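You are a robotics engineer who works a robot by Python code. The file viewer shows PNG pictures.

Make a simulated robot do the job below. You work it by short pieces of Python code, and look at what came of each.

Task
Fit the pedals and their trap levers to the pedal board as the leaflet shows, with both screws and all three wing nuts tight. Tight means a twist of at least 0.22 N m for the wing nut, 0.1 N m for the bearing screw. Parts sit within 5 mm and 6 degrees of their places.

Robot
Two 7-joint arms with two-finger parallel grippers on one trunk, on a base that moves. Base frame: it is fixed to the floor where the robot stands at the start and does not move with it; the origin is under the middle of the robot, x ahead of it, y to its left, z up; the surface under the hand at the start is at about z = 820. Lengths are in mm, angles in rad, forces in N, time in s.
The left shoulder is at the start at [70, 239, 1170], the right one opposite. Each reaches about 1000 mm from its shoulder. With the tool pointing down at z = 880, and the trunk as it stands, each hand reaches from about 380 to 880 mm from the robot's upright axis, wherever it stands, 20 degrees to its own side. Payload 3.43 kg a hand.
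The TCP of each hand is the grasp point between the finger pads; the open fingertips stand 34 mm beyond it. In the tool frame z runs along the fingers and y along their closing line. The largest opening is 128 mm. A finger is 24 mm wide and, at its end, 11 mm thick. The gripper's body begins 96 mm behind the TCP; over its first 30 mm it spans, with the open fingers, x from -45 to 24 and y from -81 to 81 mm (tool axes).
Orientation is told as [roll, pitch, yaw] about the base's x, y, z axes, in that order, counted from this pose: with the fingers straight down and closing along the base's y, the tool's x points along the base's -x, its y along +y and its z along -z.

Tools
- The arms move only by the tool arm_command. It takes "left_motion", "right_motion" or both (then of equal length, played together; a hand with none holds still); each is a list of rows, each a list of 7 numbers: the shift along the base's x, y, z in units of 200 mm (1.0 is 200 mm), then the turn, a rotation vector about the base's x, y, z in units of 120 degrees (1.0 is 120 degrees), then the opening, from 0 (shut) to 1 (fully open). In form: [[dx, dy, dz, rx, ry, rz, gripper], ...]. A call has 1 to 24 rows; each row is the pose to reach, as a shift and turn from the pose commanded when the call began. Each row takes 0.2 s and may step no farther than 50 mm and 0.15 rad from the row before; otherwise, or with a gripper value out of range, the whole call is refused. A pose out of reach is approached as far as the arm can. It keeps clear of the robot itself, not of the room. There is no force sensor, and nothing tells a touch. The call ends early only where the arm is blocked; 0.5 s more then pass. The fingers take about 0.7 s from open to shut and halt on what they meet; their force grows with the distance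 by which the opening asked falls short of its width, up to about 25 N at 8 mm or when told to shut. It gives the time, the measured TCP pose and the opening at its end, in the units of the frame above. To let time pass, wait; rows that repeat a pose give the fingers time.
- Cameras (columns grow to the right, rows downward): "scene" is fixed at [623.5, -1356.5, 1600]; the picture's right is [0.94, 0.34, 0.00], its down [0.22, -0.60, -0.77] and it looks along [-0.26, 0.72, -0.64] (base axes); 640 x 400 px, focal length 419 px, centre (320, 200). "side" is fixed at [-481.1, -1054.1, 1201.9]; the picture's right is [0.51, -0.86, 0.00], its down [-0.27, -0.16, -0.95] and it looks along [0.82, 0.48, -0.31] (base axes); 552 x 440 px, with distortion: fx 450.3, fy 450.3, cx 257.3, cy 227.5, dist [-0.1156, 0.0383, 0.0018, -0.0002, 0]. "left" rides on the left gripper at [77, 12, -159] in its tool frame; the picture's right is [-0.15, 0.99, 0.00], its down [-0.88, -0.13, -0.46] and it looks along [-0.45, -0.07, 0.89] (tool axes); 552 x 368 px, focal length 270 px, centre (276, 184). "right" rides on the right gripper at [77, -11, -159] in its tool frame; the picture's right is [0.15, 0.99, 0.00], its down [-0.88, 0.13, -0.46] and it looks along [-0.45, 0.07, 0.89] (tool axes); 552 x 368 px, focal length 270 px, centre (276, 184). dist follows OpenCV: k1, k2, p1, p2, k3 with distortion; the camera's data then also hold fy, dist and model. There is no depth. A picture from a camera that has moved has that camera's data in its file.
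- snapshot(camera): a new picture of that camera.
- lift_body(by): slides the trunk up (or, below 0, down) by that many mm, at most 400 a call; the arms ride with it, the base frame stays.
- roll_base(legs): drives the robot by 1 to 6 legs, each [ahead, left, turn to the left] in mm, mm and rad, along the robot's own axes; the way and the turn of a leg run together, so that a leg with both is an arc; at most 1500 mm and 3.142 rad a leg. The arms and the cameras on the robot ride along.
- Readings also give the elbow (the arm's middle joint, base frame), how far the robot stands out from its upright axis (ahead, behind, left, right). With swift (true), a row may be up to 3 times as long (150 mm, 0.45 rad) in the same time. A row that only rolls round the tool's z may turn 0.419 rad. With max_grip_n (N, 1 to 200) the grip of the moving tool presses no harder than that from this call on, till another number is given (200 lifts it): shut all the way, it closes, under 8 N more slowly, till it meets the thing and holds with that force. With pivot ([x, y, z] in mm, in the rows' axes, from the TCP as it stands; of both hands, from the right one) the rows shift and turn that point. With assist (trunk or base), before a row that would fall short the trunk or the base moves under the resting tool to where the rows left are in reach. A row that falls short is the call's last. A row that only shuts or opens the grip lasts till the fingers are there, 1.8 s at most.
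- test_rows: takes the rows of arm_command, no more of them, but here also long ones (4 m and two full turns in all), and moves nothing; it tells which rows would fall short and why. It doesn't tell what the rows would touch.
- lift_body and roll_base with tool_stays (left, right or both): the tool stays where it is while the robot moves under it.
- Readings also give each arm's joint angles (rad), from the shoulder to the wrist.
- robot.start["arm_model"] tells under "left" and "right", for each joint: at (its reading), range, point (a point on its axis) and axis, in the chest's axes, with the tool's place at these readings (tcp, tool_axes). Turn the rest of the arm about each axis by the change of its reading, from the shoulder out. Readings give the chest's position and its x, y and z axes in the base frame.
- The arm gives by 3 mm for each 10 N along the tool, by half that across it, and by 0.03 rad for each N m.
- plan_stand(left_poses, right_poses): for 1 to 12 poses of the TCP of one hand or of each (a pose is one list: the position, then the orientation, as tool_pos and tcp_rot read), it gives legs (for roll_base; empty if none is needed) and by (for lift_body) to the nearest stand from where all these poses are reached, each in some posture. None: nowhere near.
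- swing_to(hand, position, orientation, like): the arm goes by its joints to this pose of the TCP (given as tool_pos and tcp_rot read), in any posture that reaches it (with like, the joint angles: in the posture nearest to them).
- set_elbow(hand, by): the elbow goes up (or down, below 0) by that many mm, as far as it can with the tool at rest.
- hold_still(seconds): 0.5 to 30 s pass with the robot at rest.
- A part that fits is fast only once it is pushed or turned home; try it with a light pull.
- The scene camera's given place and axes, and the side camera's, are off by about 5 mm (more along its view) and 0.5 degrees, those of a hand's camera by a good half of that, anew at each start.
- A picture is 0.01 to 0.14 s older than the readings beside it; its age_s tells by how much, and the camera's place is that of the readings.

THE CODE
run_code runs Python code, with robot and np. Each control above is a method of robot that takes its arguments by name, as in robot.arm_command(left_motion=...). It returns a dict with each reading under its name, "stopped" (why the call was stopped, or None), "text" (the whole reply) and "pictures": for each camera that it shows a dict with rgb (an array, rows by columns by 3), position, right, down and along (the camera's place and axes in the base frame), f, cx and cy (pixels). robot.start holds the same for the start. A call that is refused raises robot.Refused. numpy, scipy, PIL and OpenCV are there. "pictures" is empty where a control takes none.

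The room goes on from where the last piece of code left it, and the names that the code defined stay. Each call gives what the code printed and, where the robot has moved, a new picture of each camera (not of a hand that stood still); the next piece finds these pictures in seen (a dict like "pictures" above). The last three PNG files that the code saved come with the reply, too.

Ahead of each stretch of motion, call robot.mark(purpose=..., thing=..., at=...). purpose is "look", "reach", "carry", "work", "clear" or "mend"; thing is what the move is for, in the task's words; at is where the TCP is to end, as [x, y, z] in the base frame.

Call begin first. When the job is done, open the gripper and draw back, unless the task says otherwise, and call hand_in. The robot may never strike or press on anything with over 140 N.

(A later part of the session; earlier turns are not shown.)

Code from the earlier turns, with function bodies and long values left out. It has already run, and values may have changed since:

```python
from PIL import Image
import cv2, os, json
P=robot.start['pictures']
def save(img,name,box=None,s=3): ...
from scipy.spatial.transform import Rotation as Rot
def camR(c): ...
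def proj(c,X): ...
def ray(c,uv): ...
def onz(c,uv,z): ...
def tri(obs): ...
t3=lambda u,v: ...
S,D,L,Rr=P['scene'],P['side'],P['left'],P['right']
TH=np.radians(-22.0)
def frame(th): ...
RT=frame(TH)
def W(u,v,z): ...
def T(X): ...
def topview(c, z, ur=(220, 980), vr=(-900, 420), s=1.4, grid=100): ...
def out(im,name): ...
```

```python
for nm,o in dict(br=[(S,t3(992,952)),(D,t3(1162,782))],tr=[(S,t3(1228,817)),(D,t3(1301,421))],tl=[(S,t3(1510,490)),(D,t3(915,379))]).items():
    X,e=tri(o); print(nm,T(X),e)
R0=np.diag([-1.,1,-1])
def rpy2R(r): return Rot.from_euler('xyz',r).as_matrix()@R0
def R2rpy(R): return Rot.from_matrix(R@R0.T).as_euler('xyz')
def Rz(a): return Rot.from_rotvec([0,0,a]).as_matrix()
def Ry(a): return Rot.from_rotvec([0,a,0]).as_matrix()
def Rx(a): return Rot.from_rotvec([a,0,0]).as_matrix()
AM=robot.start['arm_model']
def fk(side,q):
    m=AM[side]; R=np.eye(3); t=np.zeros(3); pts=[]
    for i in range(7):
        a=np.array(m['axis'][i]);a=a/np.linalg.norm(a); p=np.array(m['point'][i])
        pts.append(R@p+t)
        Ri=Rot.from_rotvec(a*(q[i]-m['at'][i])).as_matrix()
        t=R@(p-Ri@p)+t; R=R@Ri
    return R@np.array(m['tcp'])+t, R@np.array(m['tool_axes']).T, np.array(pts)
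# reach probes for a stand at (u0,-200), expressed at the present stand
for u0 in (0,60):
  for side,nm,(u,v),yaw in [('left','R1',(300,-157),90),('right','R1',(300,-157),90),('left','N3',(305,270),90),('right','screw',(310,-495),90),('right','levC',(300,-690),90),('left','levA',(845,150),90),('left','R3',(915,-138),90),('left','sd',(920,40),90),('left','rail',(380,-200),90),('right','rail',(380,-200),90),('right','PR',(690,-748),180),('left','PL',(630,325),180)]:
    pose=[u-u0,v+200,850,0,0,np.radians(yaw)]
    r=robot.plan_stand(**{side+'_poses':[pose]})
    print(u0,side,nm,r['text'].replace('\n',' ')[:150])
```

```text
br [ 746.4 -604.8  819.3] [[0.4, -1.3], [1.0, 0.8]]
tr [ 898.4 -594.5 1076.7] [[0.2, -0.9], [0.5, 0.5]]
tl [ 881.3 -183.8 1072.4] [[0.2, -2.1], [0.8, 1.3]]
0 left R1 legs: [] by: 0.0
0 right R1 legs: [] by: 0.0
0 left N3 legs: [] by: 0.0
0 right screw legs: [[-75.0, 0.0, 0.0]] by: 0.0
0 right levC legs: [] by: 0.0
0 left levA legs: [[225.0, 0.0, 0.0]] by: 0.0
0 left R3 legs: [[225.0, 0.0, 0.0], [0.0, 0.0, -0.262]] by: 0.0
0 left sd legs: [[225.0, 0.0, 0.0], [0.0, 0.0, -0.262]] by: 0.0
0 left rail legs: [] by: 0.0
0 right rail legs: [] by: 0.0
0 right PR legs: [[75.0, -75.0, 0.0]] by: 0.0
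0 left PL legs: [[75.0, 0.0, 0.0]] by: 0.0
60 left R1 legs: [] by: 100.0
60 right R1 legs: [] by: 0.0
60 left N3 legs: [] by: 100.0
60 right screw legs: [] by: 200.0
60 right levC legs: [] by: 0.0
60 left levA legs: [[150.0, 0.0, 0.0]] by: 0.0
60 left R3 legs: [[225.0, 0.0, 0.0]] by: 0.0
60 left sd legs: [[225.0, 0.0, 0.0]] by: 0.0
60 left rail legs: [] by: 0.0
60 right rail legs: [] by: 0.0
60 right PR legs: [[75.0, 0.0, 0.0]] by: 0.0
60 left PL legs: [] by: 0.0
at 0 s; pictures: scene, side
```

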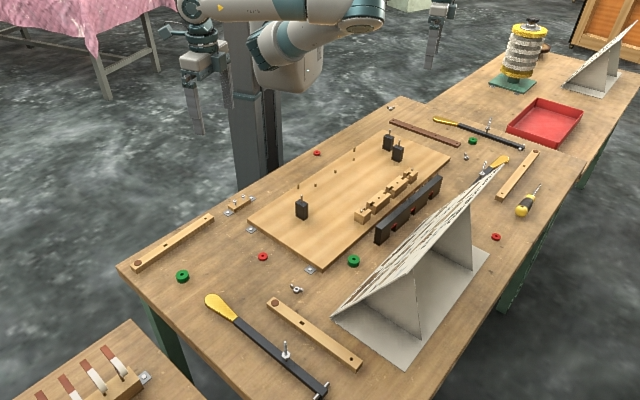

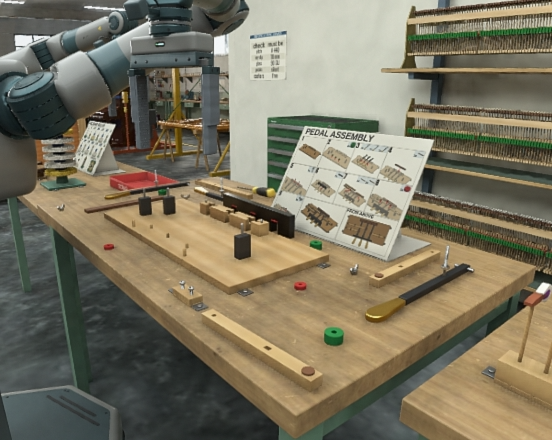

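```python
from scipy.interpolate import CubicSpline, PchipInterpolator
ST={'r':robot.start}
def meas(side,r=None):
    r=r or ST['r']
    return np.array(r[side+'_tool_pos'],float), rpy2R(r[side+'_tcp_rot'])
CMD={s:meas(s) for s in('left','right')}
GRIP={'left':128.,'right':128.}
def torow(side,p,R,g,base=None):
    p0,Rc=base or CMD[side]
    rv=Rot.from_matrix(R@Rc.T).as_rotvec()
    return list((p-p0)/200)+list(rv/np.radians(120))+[float(np.clip(g/128,0,1))]
def line_rows(side,p,yaw_deg,n=10):
    p0,Rc=CMD[side]; y0=R2rpy(Rc)[2]
    return [torow(side,p0+(np.array(p)-p0)*t,rpy2R([0,0,y0+(np.radians(yaw_deg)-y0)*t]),128) for t in np.linspace(0,1,n+1)[1:]]
for side,nm,p,yaw in [('right','PR',(650,-548,850),180),('right','PR',(650,-548,850),0),('right','PR',(700,-548,850),180),('left','PL',(590,525,850),0),('left','PL',(590,525,850),180),('left','far',(800,300,850),90),('left','far',(760,300,850),90),('right','screw',(270,-295,880),90),('right','screw',(270,-295,880),180),('right','G1',(370,-560,850),0),('right','G1',(370,-560,850),180)]:
    r=robot.test_rows(**{side+'_motion':line_rows(side,p,yaw)})
    print(side,nm,p,yaw,r['text'].replace('\n',' ')[:400])
print(onz(Rr,t3(1238,148),300),onz(Rr,t3(1440,182),300),onz(Rr,t3(1310,438),280))
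```

```text
right PR (650, -548, 850) 180 every row is in reach
right PR (650, -548, 850) 0 every row is in reach
right PR (700, -548, 850) 180 every row is in reach
left PL (590, 525, 850) 0 every row is in reach
left PL (590, 525, 850) 180 every row is in reach
left far (800, 300, 850) 90 every row is in reach
left far (760, 300, 850) 90 every row is in reach
right screw (270, -295, 880) 90 right hand would fall short: row 3, 4, 5, 6, 7, 8, 9, 10 (row 3: joint 4 at its end (1 is at the shoulder); short by 35.0 mm and 0.122 rad; the last pose is in reach with the trunk moved by 200.0 mm; with assist the robot looks for a place from which the rows are in reach)
right screw (270, -295, 880) 180 right hand would fall short: row 3, 4, 5, 6, 7, 8, 9, 10 (row 3: joint 4 at its end (1 is at the shoulder); short by 35.0 mm and 0.262 rad; the last pose is in reach with the trunk moved by 200.0 mm; with assist the robot looks for a place from which the rows are in reach)
right G1 (370, -560, 850) 0 every row is in reach
right G1 (370, -560, 850) 180 every row is in reach
[ -53.7 -135.3  300. ] [-54.5 100.4 300. ] [255.9  94.7 280. ]
at 0 s; pictures: scene, side
```

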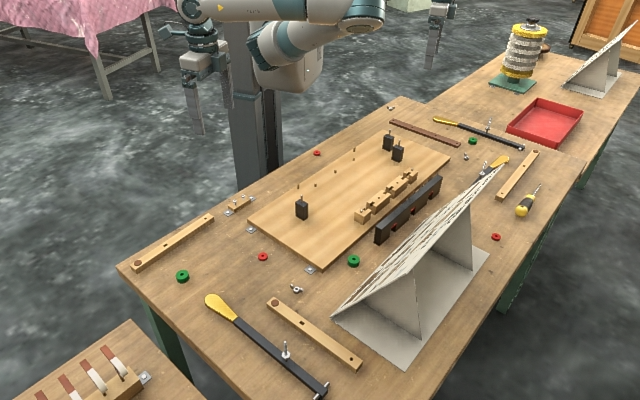

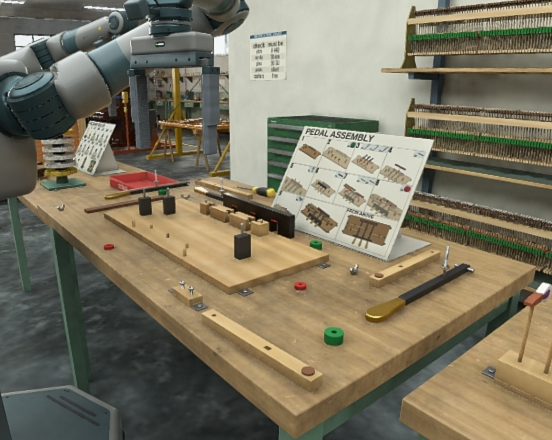

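```python
LOG=[]   # pictures with readings
def keep(r,tag):
    ST['r']=r
    for k,c in r['pictures'].items():
        if k in('left','right'):
            LOG.append(dict(tag=tag,cam=k,pic=c,pose=meas(k,r),grip=r[k+'_grip_width'],q=r[k+'_joint angles'],base=r['robot x, y, heading']))
keep(robot.start,'start')
def arcleg(target_xy,th):
    x,y,h=ST['r']['robot x, y, heading']
    d=Rz(-h)[:2,:2]@(np.array(target_xy)-[x,y]); t=th-h
    if abs(t)<1e-3: return [d[0],d[1],t]
    M=np.array([[np.sin(t),-(1-np.cos(t))],[1-np.cos(t),np.sin(t)]])/t
    a=np.linalg.solve(M,d); return [float(a[0]),float(a[1]),float(t)]
leg=arcleg(W(0,-200,0)[:2],TH); print(leg)
robot.mark(purpose='reach',thing='pedal board',at=list(W(522,-208,1145)))
r=robot.roll_base(legs=[leg]); print(r['text']); keep(r,'stand'); print(r['pictures'].keys())
```

```text
[-36.3407975711306, -196.45971234451304, -0.3859724354387525]
time: 2.6
left_tool_pos: [407.7, -390.9, 1146.4]
left_tcp_rot: [0.002, 0.0, -0.385]
left_grip_width: 128.1
left_joint angles: [1.894, 0.262, -1.405, 1.716, -1.222, 1.765, -1.627]
left_elbow: [481.7, -65.4, 1306.0]
right_tool_pos: [-216.0, -744.4, 1132.2]
right_tcp_rot: [0.001, 0.0, -0.387]
right_grip_width: 128.1
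right_joint angles: [2.086, 0.438, 0.977, 2.285, 0.997, 1.517, 0.295]
right_elbow: [118.0, -743.5, 1370.9]
trunk travel left (down, up): [-650.0, 290.0]
robot x, y, heading: [-75.0, -183.4, -0.387]
stands out: [577.0, 299.0, 382.0, 653.0]
chest position: [-69.2, -187.8, 1169.4]
chest axes: [[0.9262, -0.377, -0.0034], [0.377, 0.9262, 0.0016], [0.0026, -0.0027, 1.0]]
dict_keys([])
at 3 s; pictures: scene, right, left, side
```

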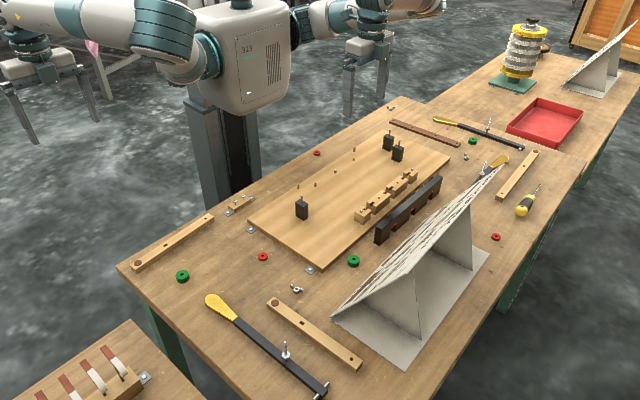

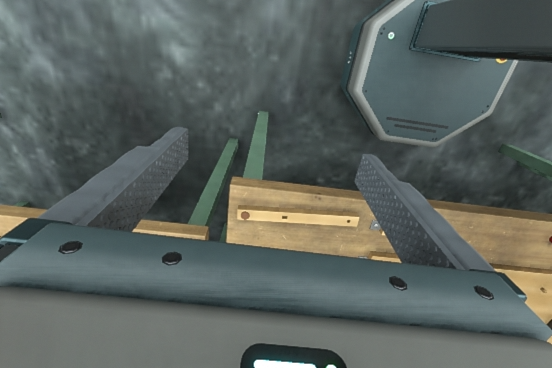

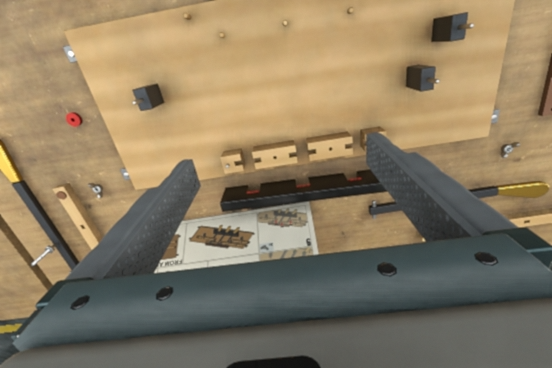

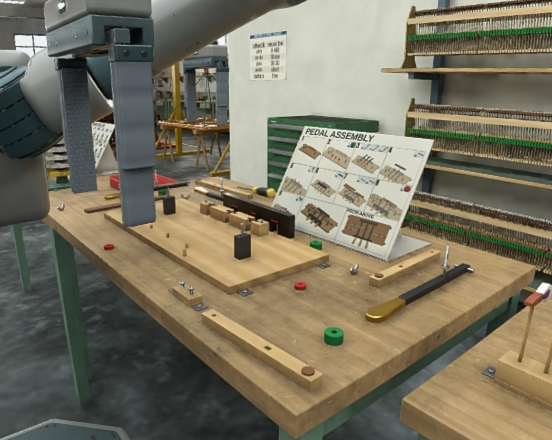

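```python
rs=[robot.snapshot(camera='left') for i in range(3)]
print(rs[0]['text'])
for r in rs:
    c=r['pictures']['left']; print(c['position'],np.round(c['along'],4).tolist(),r.get('left_tool_pos'),r.get('left_tcp_rot'))
print(np.std(rs[0]['pictures']['left']['rgb'].astype(float)-rs[1]['pictures']['left']['rgb']))
def mount(c,pose):
    p,R=pose
    return R.T@(c['position']-p), camR(c)@R
for k in('left','right'):
    for c,pose in((P[k],meas(k,robot.start)),(seen[k],meas(k))):
        a,b=mount(c,pose); print(k,np.round(a,2).tolist(),np.round(b,4).tolist())
save(seen['left']['rgb'],'a.png',(0,0,552,280),3)
```

```text
taken
[ 341.5 -350.9 1304.2] [0.3938, -0.2287, -0.8902] None None
[ 341.5 -350.9 1304.2] [0.3938, -0.2287, -0.8902] None None
[ 341.5 -350.9 1304.2] [0.3938, -0.2287, -0.8902] None None
1.929134815397469
left [76.08, 10.81, -158.89] [[-0.1472, 0.9891, 0.0003], [-0.8807, -0.131, -0.4552], [-0.4502, -0.0672, 0.8904]]
left [76.38, 12.53, -157.78] [[-0.1456, 0.9893, -0.0006], [-0.8806, -0.1298, -0.4557], [-0.4509, -0.0658, 0.8902]]
right [76.29, -12.35, -158.01] [[0.1461, 0.9893, 0.0022], [-0.8794, 0.1309, -0.4577], [-0.4531, 0.0649, 0.8891]]
right [76.14, -11.22, -158.21] [[0.1471, 0.9891, -0.0019], [-0.8818, 0.1303, -0.4532], [-0.4481, 0.0683, 0.8914]]
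at 3 s; pictures: a.png
```

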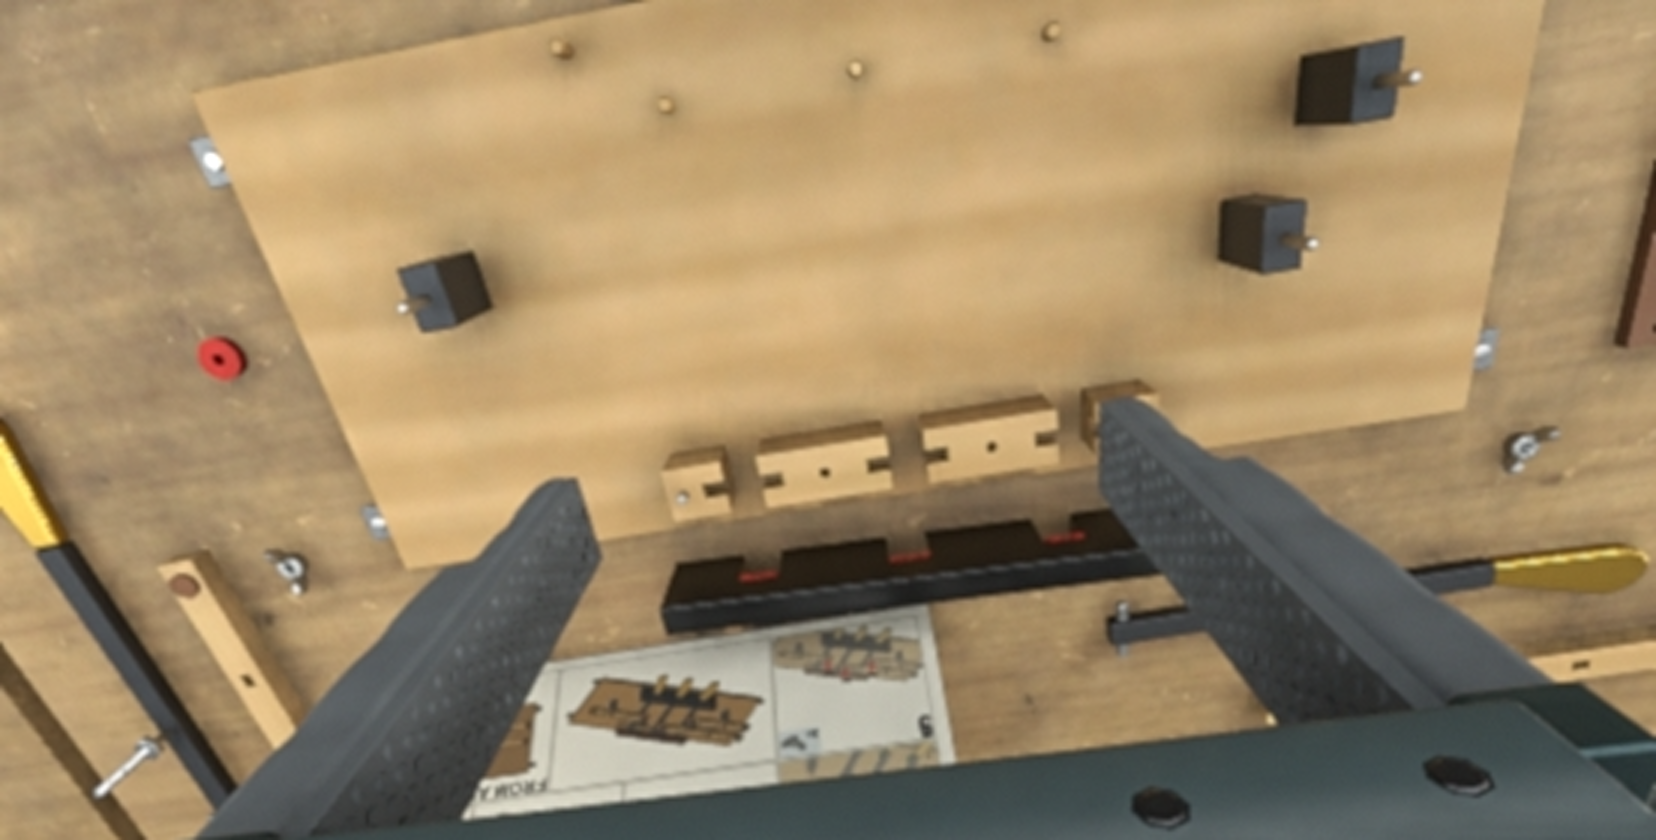

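```python
def nomR(sg):
    a=np.array([-0.4505,-0.0668*sg,0.8903]); a/=np.linalg.norm(a)
    r=np.array([-0.0668*sg,0.4505,0]); r/=np.linalg.norm(r)
    return np.array([r,np.cross(a,r),a])
MOUNT={'left':(np.array([76.6,11.6,-158.6]),nomR(1)),'right':(np.array([76.6,-11.4,-158.6]),nomR(-1))}
def tcp_from_cam(side,c):
    t,M=MOUNT[side]; R=camR(c).T@M
    return c['position']-R@t,R
def Rt(yaw,pitch=0,roll=0):
    # table-frame orientation; pitch>0 tips the fingers forward (+u), roll>0 toward +v
    return RT@Ry(-np.radians(pitch))@Rx(np.radians(roll))@Rz(np.radians(yaw))@R0
def ang(Ra,Rb): return np.linalg.norm(Rot.from_matrix(Rb@Ra.T).as_rotvec())
def slerp(Ra,Rb,t): return Rot.from_rotvec(Rot.from_matrix(Rb@Ra.T).as_rotvec()*t).as_matrix()@Ra
def plan(side,wps,ramp=1.5):
    # wps: dicts p,R,g,v (mm/row),w (rad/row),b (corner radius)
    p,R=CMD[side]; g=GRIP[side]; K=[dict(p=p,R=R,g=g,b=0)]
    for w in wps:
        l=K[-1]; K.append(dict(p=np.array(w.get('p',l['p']),float),R=w.get('R',l['R']),g=w.get('g',l['g']),v=w.get('v',47),w=w.get('w',0.143),b=w.get('b',40)))
    n=len(K)-1; N=120; Ps=[];Rs=[];Gs=[];Vs=[];Ws=[]
    Ln=[np.linalg.norm(K[i+1]['p']-K[i]['p']) for i in range(n)]
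    bl=[0]+[min(K[i]['b'],Ln[i-1]*.5,Ln[i]*.5) for i in range(1,n)]+[0]
    for i in range(n):
        a,b=K[i],K[i+1]; rv=Rot.from_matrix(b['R']@a['R'].T).as_rotvec()
        for t in np.arange(N+(i==n-1))/N:
            q=a['p']+(b['p']-a['p'])*t; s=t*Ln[i]
            for j,d in((i,s),(i+1,s-Ln[i])):
                if bl[j]>1e-6 and abs(d)<bl[j]:
                    d0=(K[j]['p']-K[j-1]['p'])/Ln[j-1]; d1=(K[j+1]['p']-K[j]['p'])/Ln[j]; u=(d+bl[j])/(2*bl[j])
                    q=K[j]['p']-d0*bl[j]*(1-u)**2+d1*bl[j]*u*u
            Ps.append(q);Rs.append((i,t,rv));Gs.append(a['g']+(b['g']-a['g'])*t);Vs.append(b['v']);Ws.append(np.linalg.norm(rv)/N/b['w'])
    Ps=np.array(Ps); dt=np.maximum(np.linalg.norm(np.diff(Ps,axis=0),axis=1)/np.array(Vs[:-1]),np.array(Ws[:-1]))
    dt=np.maximum(dt,np.abs(np.diff(Gs))/35)+1e-9
    s=np.r_[0,np.cumsum(dt)]; tot=s[-1]
    nr=max(1,int(np.ceil(tot+ramp*0.999))) if tot>0.3 else 1
    rp=min(ramp,nr/2); vm=tot/(nr-rp)
    def prof(t):
        if rp<1e-6: return vm*t
        if t<rp: return vm*t*t/2/rp
        if t>nr-rp: return tot-vm*(nr-t)**2/2/rp
        return vm*(t-rp/2)
    res=[]
    for k in range(1,nr+1):
        x=np.interp(prof(k),s,np.arange(len(s))) if k<nr else len(s)-1.
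        i0=min(int(x),len(s)-2); f=x-i0; i,t,rv=Rs[i0]
        res.append((Ps[i0]*(1-f)+Ps[i0+1]*f,Rot.from_rotvec(rv*(t+f/N)).as_matrix()@K[i]['R'],Gs[i0]*(1-f)+Gs[i0+1]*f))
    return res
PIC={}; POSE={}
def grab(side,tag,n=3):
    cs=[robot.snapshot(camera=side)['pictures'][side] for i in range(n)]
    c=dict(cs[-1]); c['rgb']=np.mean([x['rgb'] for x in cs],0).round().astype('uint8')
    r=ST['r']; e=dict(tag=tag,cam=side,pic=c,pose=meas(side),tcp=tcp_from_cam(side,c),cmd=CMD[side],grip=r[side+'_grip_width'],q=r[side+'_joint angles'])
    PIC[tag]=e; POSE[side]=e['tcp']; return e
def tyaw(R):
    return np.degrees(Rot.from_matrix(RT.T@R@R0.T).as_euler('xyz'))
def report(side):
    r=ST['r']; p,R=POSE[side]
    print(side,'tcp',np.round(T(p),2).tolist(),'rot',np.round(tyaw(R),2).tolist(),'| err',np.round(T(p-CMD[side][0]),2).tolist(),np.round(np.degrees(T(Rot.from_matrix(R@CMD[side][1].T).as_rotvec())),2).tolist(),'| grip',r[side+'_grip_width'],'q',np.round(r[side+'_joint angles'],2).tolist(),'t',r['time'])
def run(tag=None,test=False,**kw):
    mo={s:list(kw.pop(s)) for s in('left','right') if s in kw}
    n=max(len(m) for m in mo.values())
    for s in mo: mo[s]+= [mo[s][-1]]*(n-len(mo[s]))
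    if test:
        k=int(np.ceil(n/24)); idx=sorted(set(list(range(n-1,-1,-k))))
        r=robot.test_rows(**{s+'_motion':[torow(s,*mo[s][i]) for i in idx] for s in mo}); print(n,'rows:',r['text']); return r
    nc=int(np.ceil(n/24)); sz=int(np.ceil(n/nc))
    for a in range(0,n,sz):
        r=robot.arm_command(**{s+'_motion':[torow(s,*x) for x in mo[s][a:a+sz]] for s in mo},**kw); ST['r']=r
        for s in mo:
            x=mo[s][a:a+sz][-1]; CMD[s]=(x[0],x[1]); GRIP[s]=x[2]
        if r['stopped']:
            print('STOPPED',r['text'])
            for s in mo: CMD[s]=meas(s)
            break
    for s in mo:
        grab(s,(tag or 'x')+('' if len(mo)==1 else '_'+s[0])); report(s)
    return r
def sync():
    for s in('left','right'):
        e=grab(s,'sync_'+s[0]+str(len(PIC))); CMD[s]=e['tcp']
def mark(purpose,thing,p): robot.mark(purpose=purpose,thing=thing,at=[float(x) for x in p])
for k in('left','right'):
    PIC['start_'+k[0]]=dict(tag='start',cam=k,pic=P[k],pose=meas(k,robot.start),tcp=tcp_from_cam(k,P[k]),grip=128.)
    e=grab(k,'stand_'+k[0]); CMD[k]=e['tcp']; report(k)
tp=W(705,-405,1015)
path=plan('left',[dict(p=tp,R=Rt(0,51)@Rz(np.radians(-6)))])
run(left=path,test=True)
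mark('look','leaflet',tp)
r=run('leaf',left=path); print(r['text'])
save(PIC['leaf']['pic']['rgb'][::-1,::-1],'a.png',None,3)
```

```text
left tcp [524.74, -208.61, 1145.6] rot [0.15, -0.02, 0.01] | err [0.0, 0.0, 0.0] [0.0, 0.0, 0.0] | grip 128.1 q [1.89, 0.26, -1.4, 1.72, -1.22, 1.76, -1.63] t 2.6
right tcp [78.62, -770.66, 1131.62] rot [0.14, 0.15, -0.15] | err [0.0, 0.0, 0.0] [0.0, 0.0, 0.0] | grip 128.1 q [2.09, 0.44, 0.98, 2.28, 1.0, 1.52, 0.3] t 2.6
8 rows: every row is in reach
left tcp [703.98, -402.07, 1016.21] rot [-7.08, -50.4, 9.1] | err [-1.02, 2.93, 1.21] [0.14, 0.24, -0.17] | grip 128.1 q [1.76, -0.19, -1.81, 1.42, -2.25, 1.41, -1.29] t 5.4
time: 5.4
left_tool_pos: [502.1, -636.8, 1016.1]
left_tcp_rot: [-0.125, -0.881, -0.224]
left_grip_width: 128.1
left_joint angles: [1.759, -0.187, -1.81, 1.419, -2.246, 1.41, -1.288]
left_elbow: [417.2, -245.3, 1242.0]
right_tool_pos: [-215.8, -744.1, 1132.4]
right_tcp_rot: [0.001, 0.0, -0.387]
right_grip_width: 128.1
right_joint angles: [2.087, 0.436, 0.976, 2.286, 0.995, 1.517, 0.293]
right_elbow: [118.9, -744.6, 1372.6]
left joints allow a turn about the tool's z of: [1.92, -4.712]
trunk travel left (down, up): [-650.0, 290.0]
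robot x, y, heading: [-75.0, -183.4, -0.388]
stands out: [741.0, 299.0, 307.0, 652.0]
chest position: [-69.5, -188.1, 1169.0]
chest axes: [[0.9262, -0.3771, -0.0035], [0.3771, 0.9262, 0.0023], [0.0024, -0.0034, 1.0]]
at 5 s; pictures: scene, left, side, a.png
```

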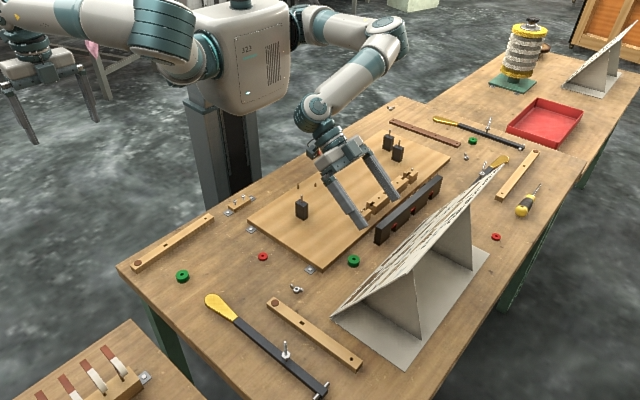

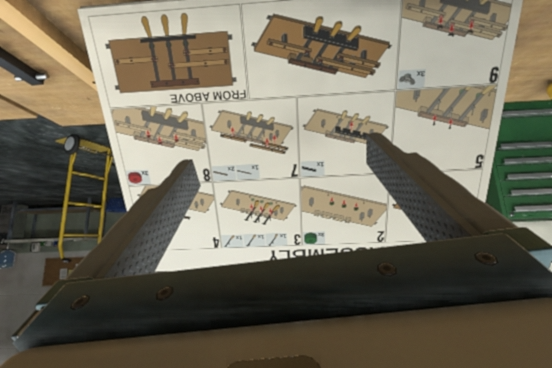

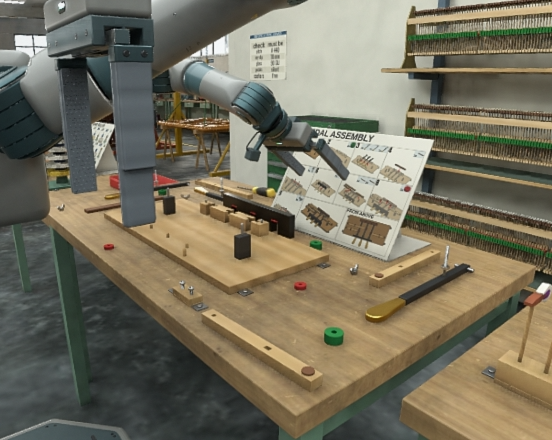

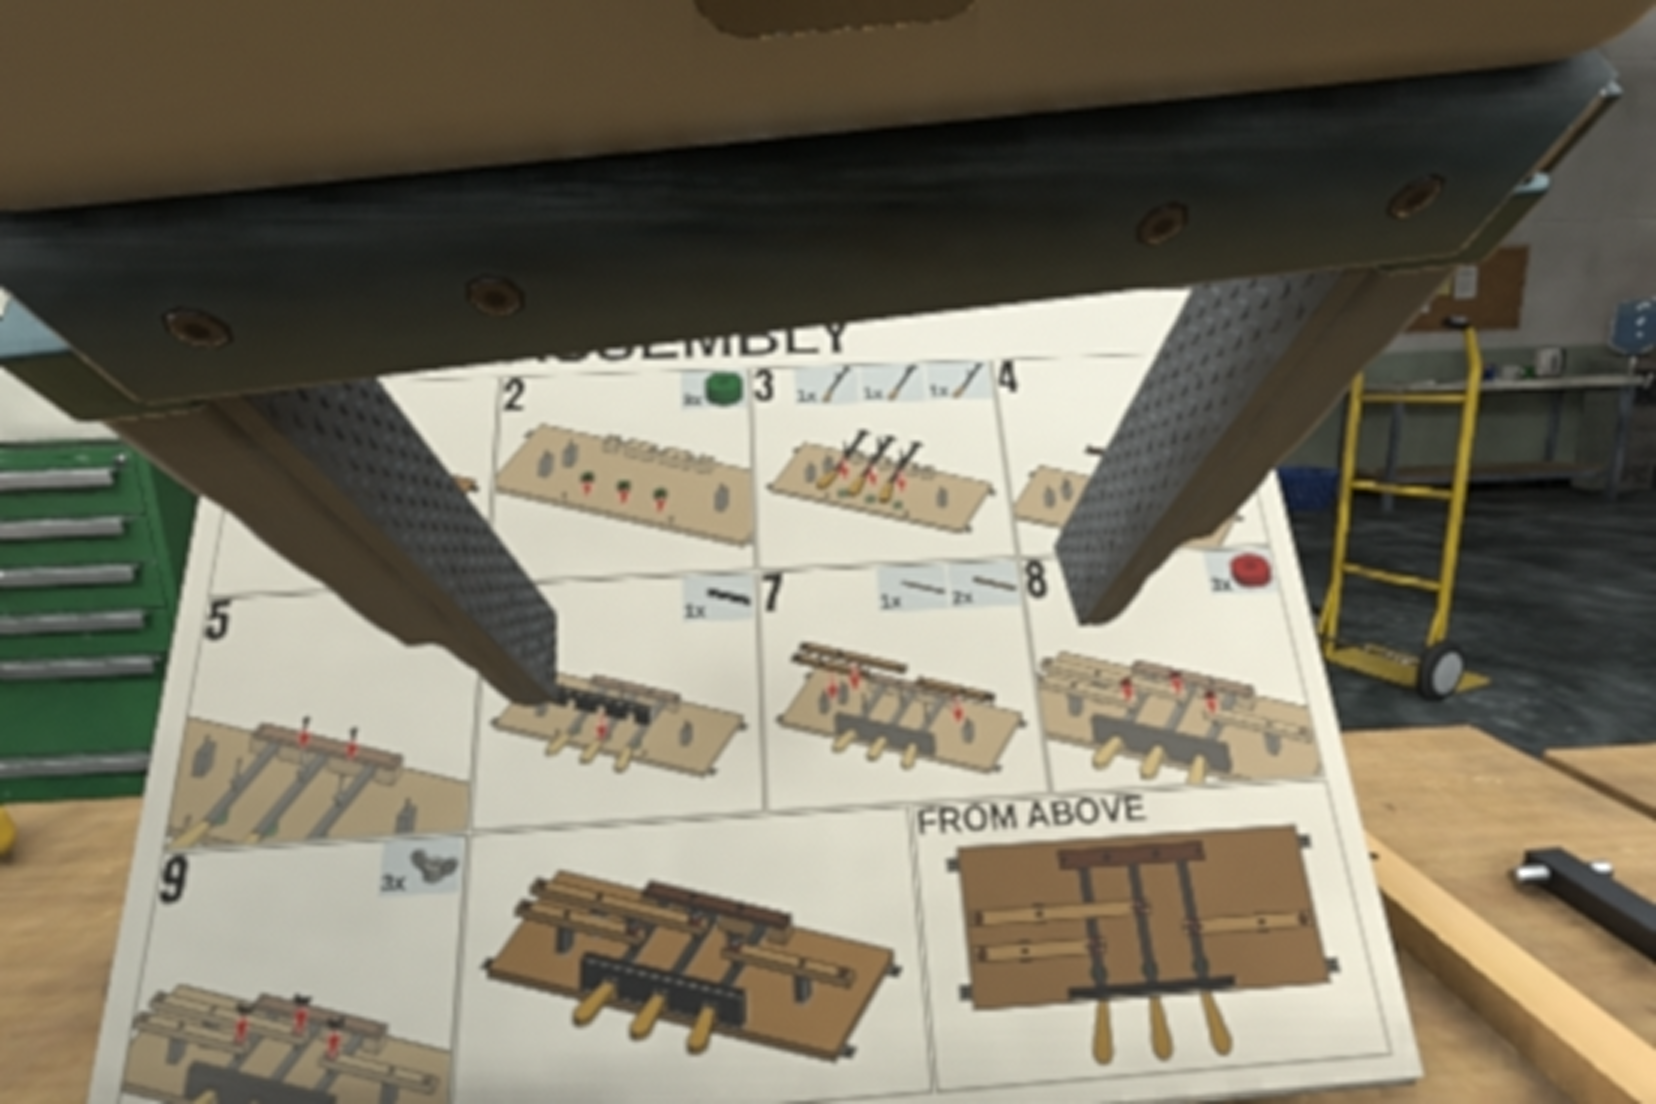

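```python
im=np.ascontiguousarray(PIC['leaf']['pic']['rgb'][::-1,::-1])
save(im,'a.png',(300,255,480,368),9)
save(im,'b.png',(35,270,310,368),6)
save(im,'c.png',(160,115,445,275),6)
```

```text
at 5 s; pictures: a.png, b.png, c.png
```

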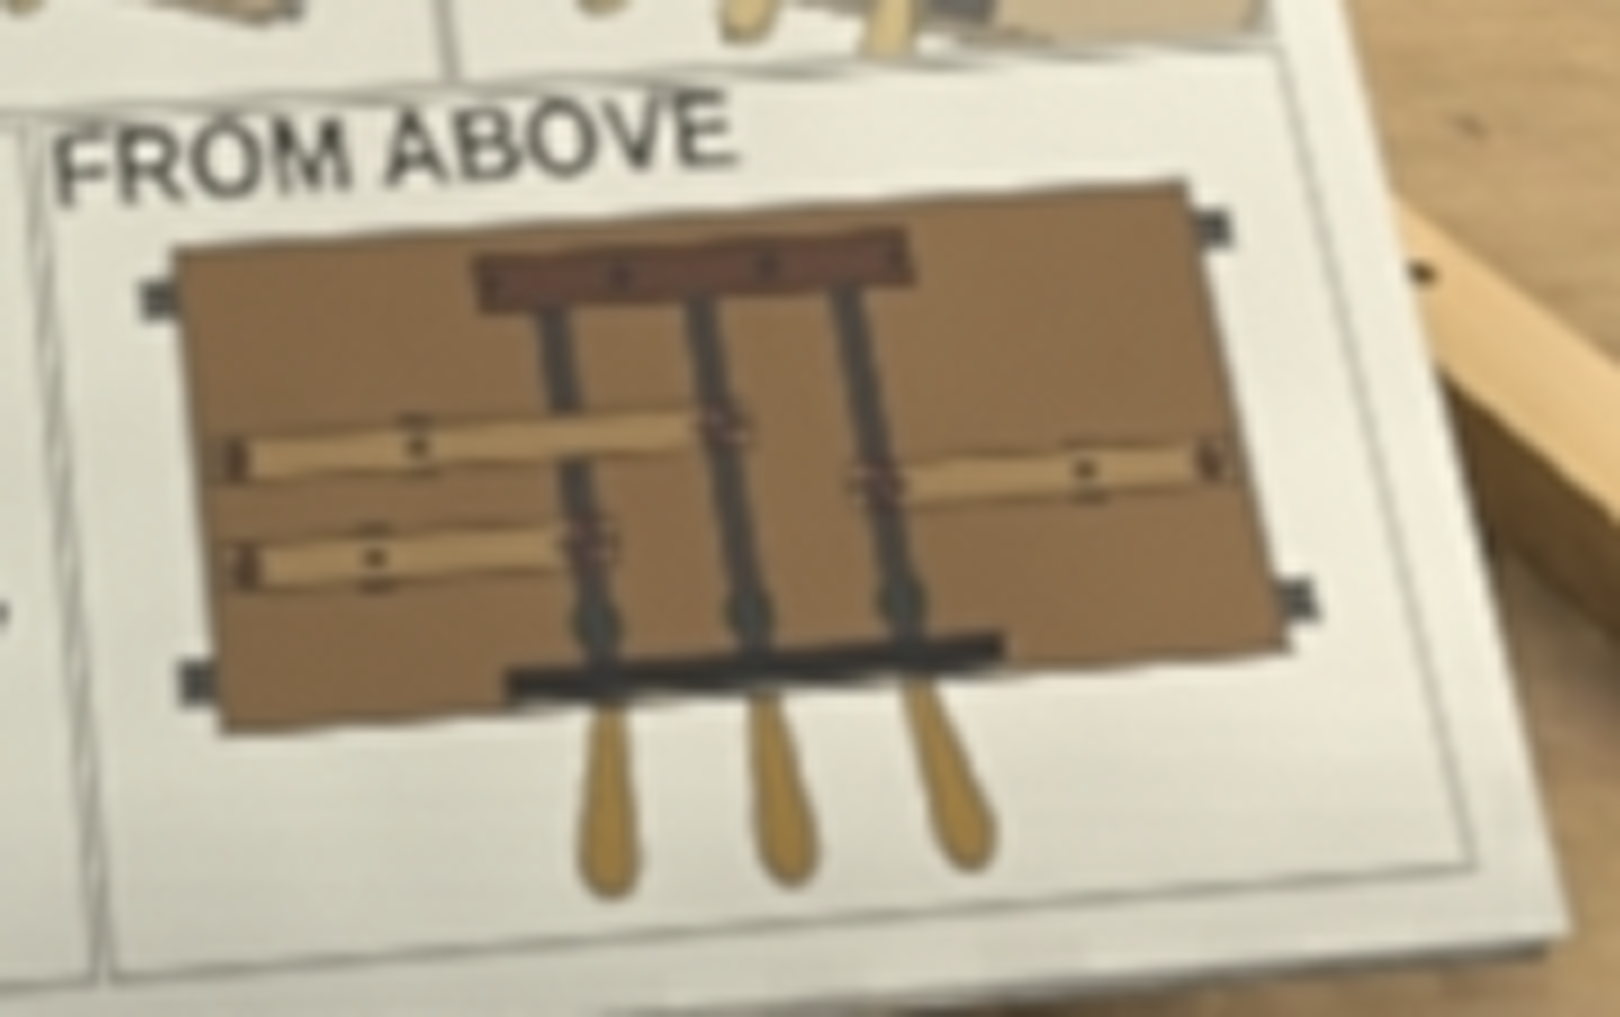

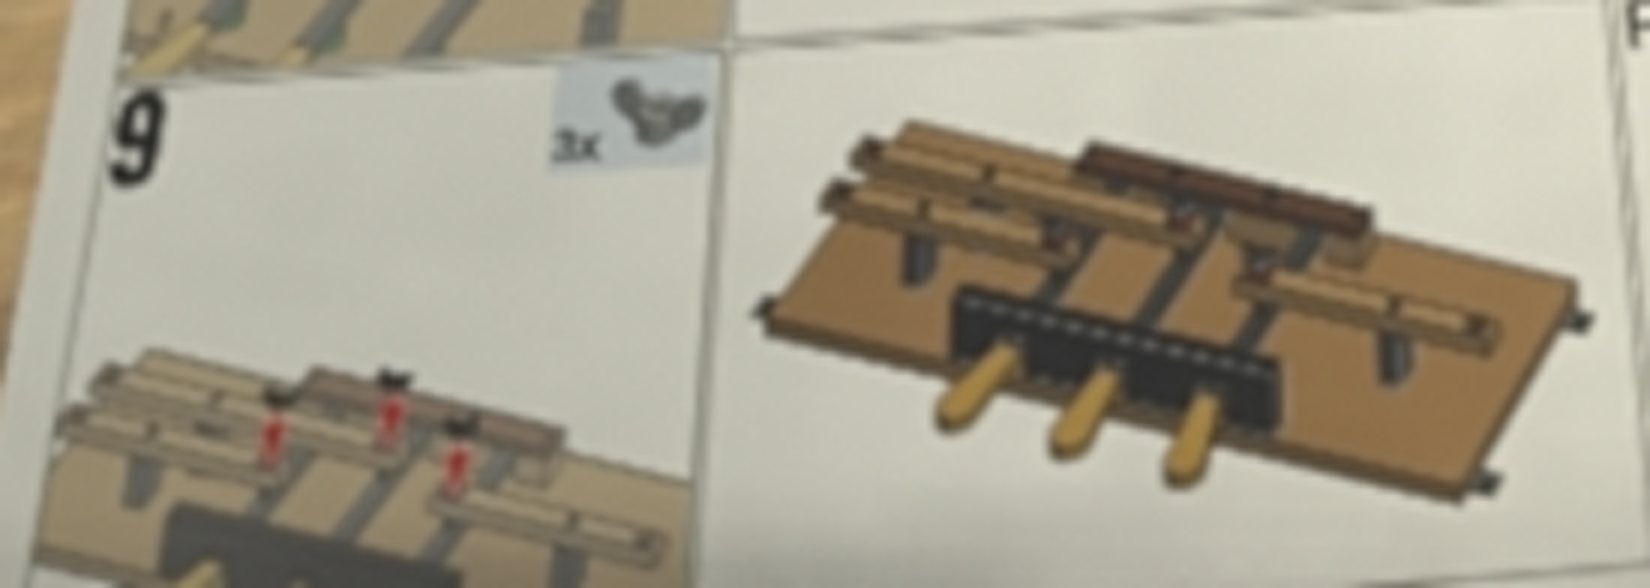

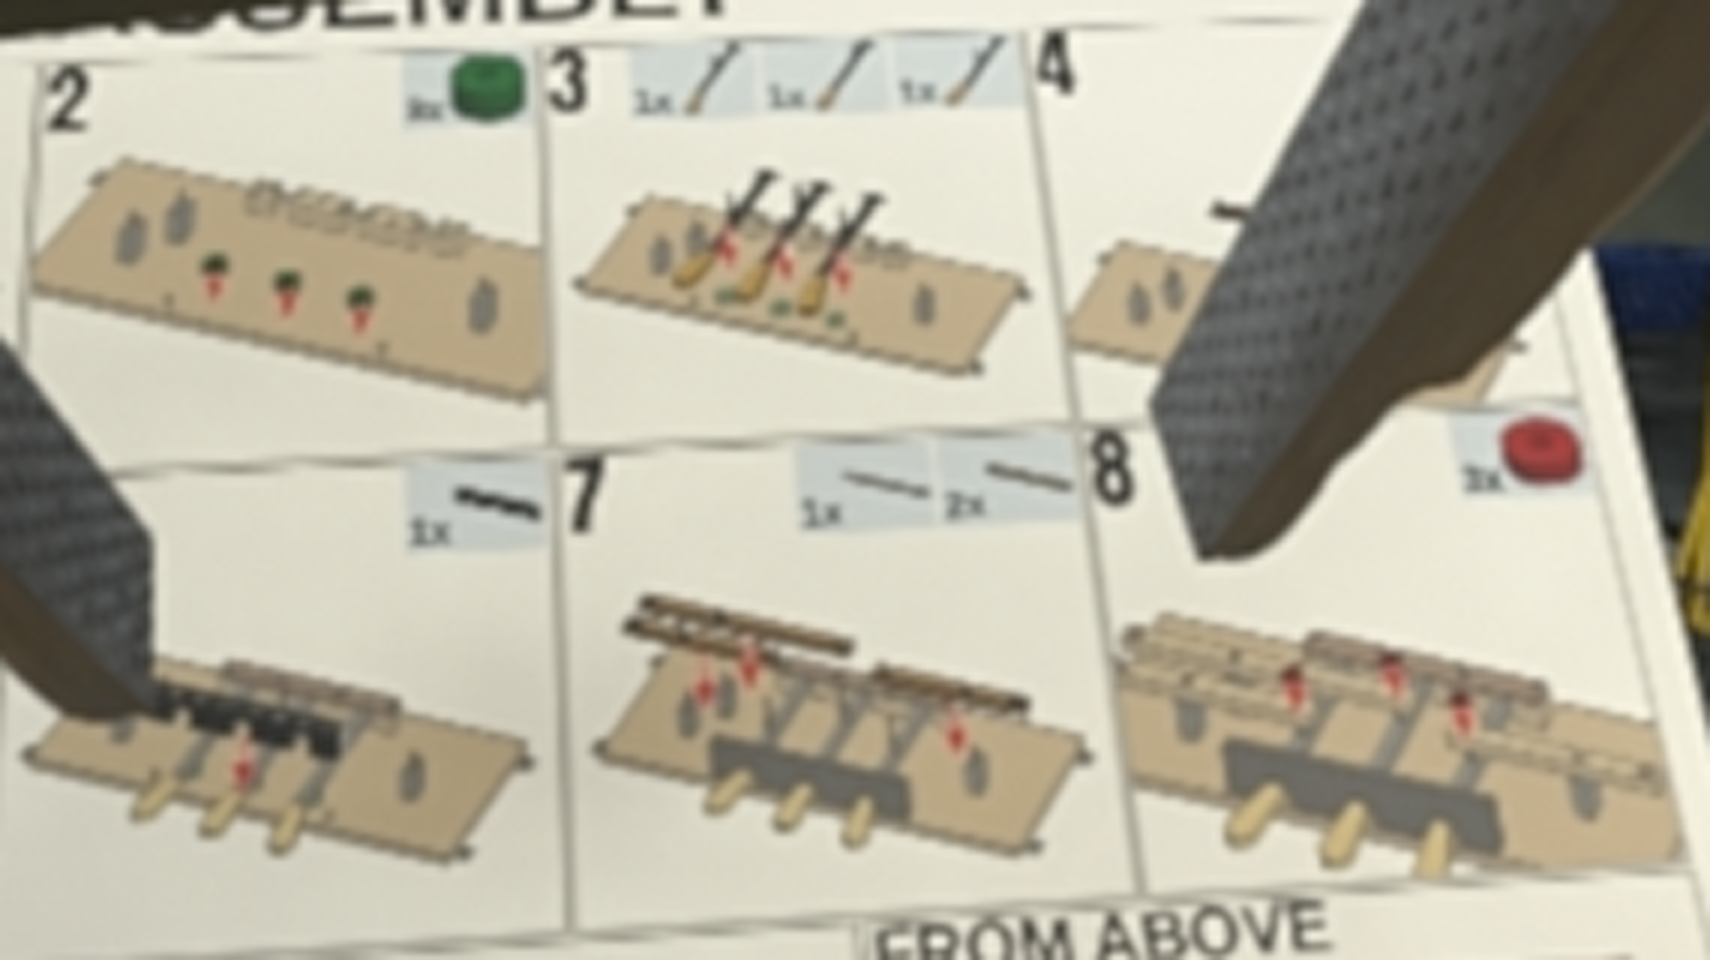

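```python
pl=W(655,262,950); pr=W(412,-755,950)
a=plan('left',[dict(p=W(640,-100,1040),R=Rt(40,20),g=90,b=150),dict(p=pl,R=Rt(90),g=56)])
b=plan('right',[dict(p=pr,R=Rt(135),g=56)])
run(left=a,right=b,test=True)
mark('reach','green felt buffers',pr)
r=run('hovG',left=a,right=b)
save(PIC['hovG_l']['pic']['rgb'],'a.png',(0,0,552,290),3)
save(PIC['hovG_r']['pic']['rgb'],'b.png',(0,0,552,290),3)
```

```text
18 rows: every row is in reach
left tcp [653.74, 262.61, 951.45] rot [-0.02, 0.19, 89.92] | err [-1.26, 0.61, 1.45] [-0.19, -0.02, -0.08] | grip 56.8 q [1.64, 1.0, -1.62, 1.46, -1.53, 1.58, -1.11] t 10.6
right tcp [413.59, -753.77, 952.3] rot [-0.18, -0.25, 134.72] | err [1.59, 1.23, 2.3] [0.3, 0.04, -0.28] | grip 56.1 q [1.89, -0.07, 1.81, 2.04, 1.37, 1.25, -1.12] t 10.6
at 11 s; pictures: scene, right, left, side, a.png, b.png
```

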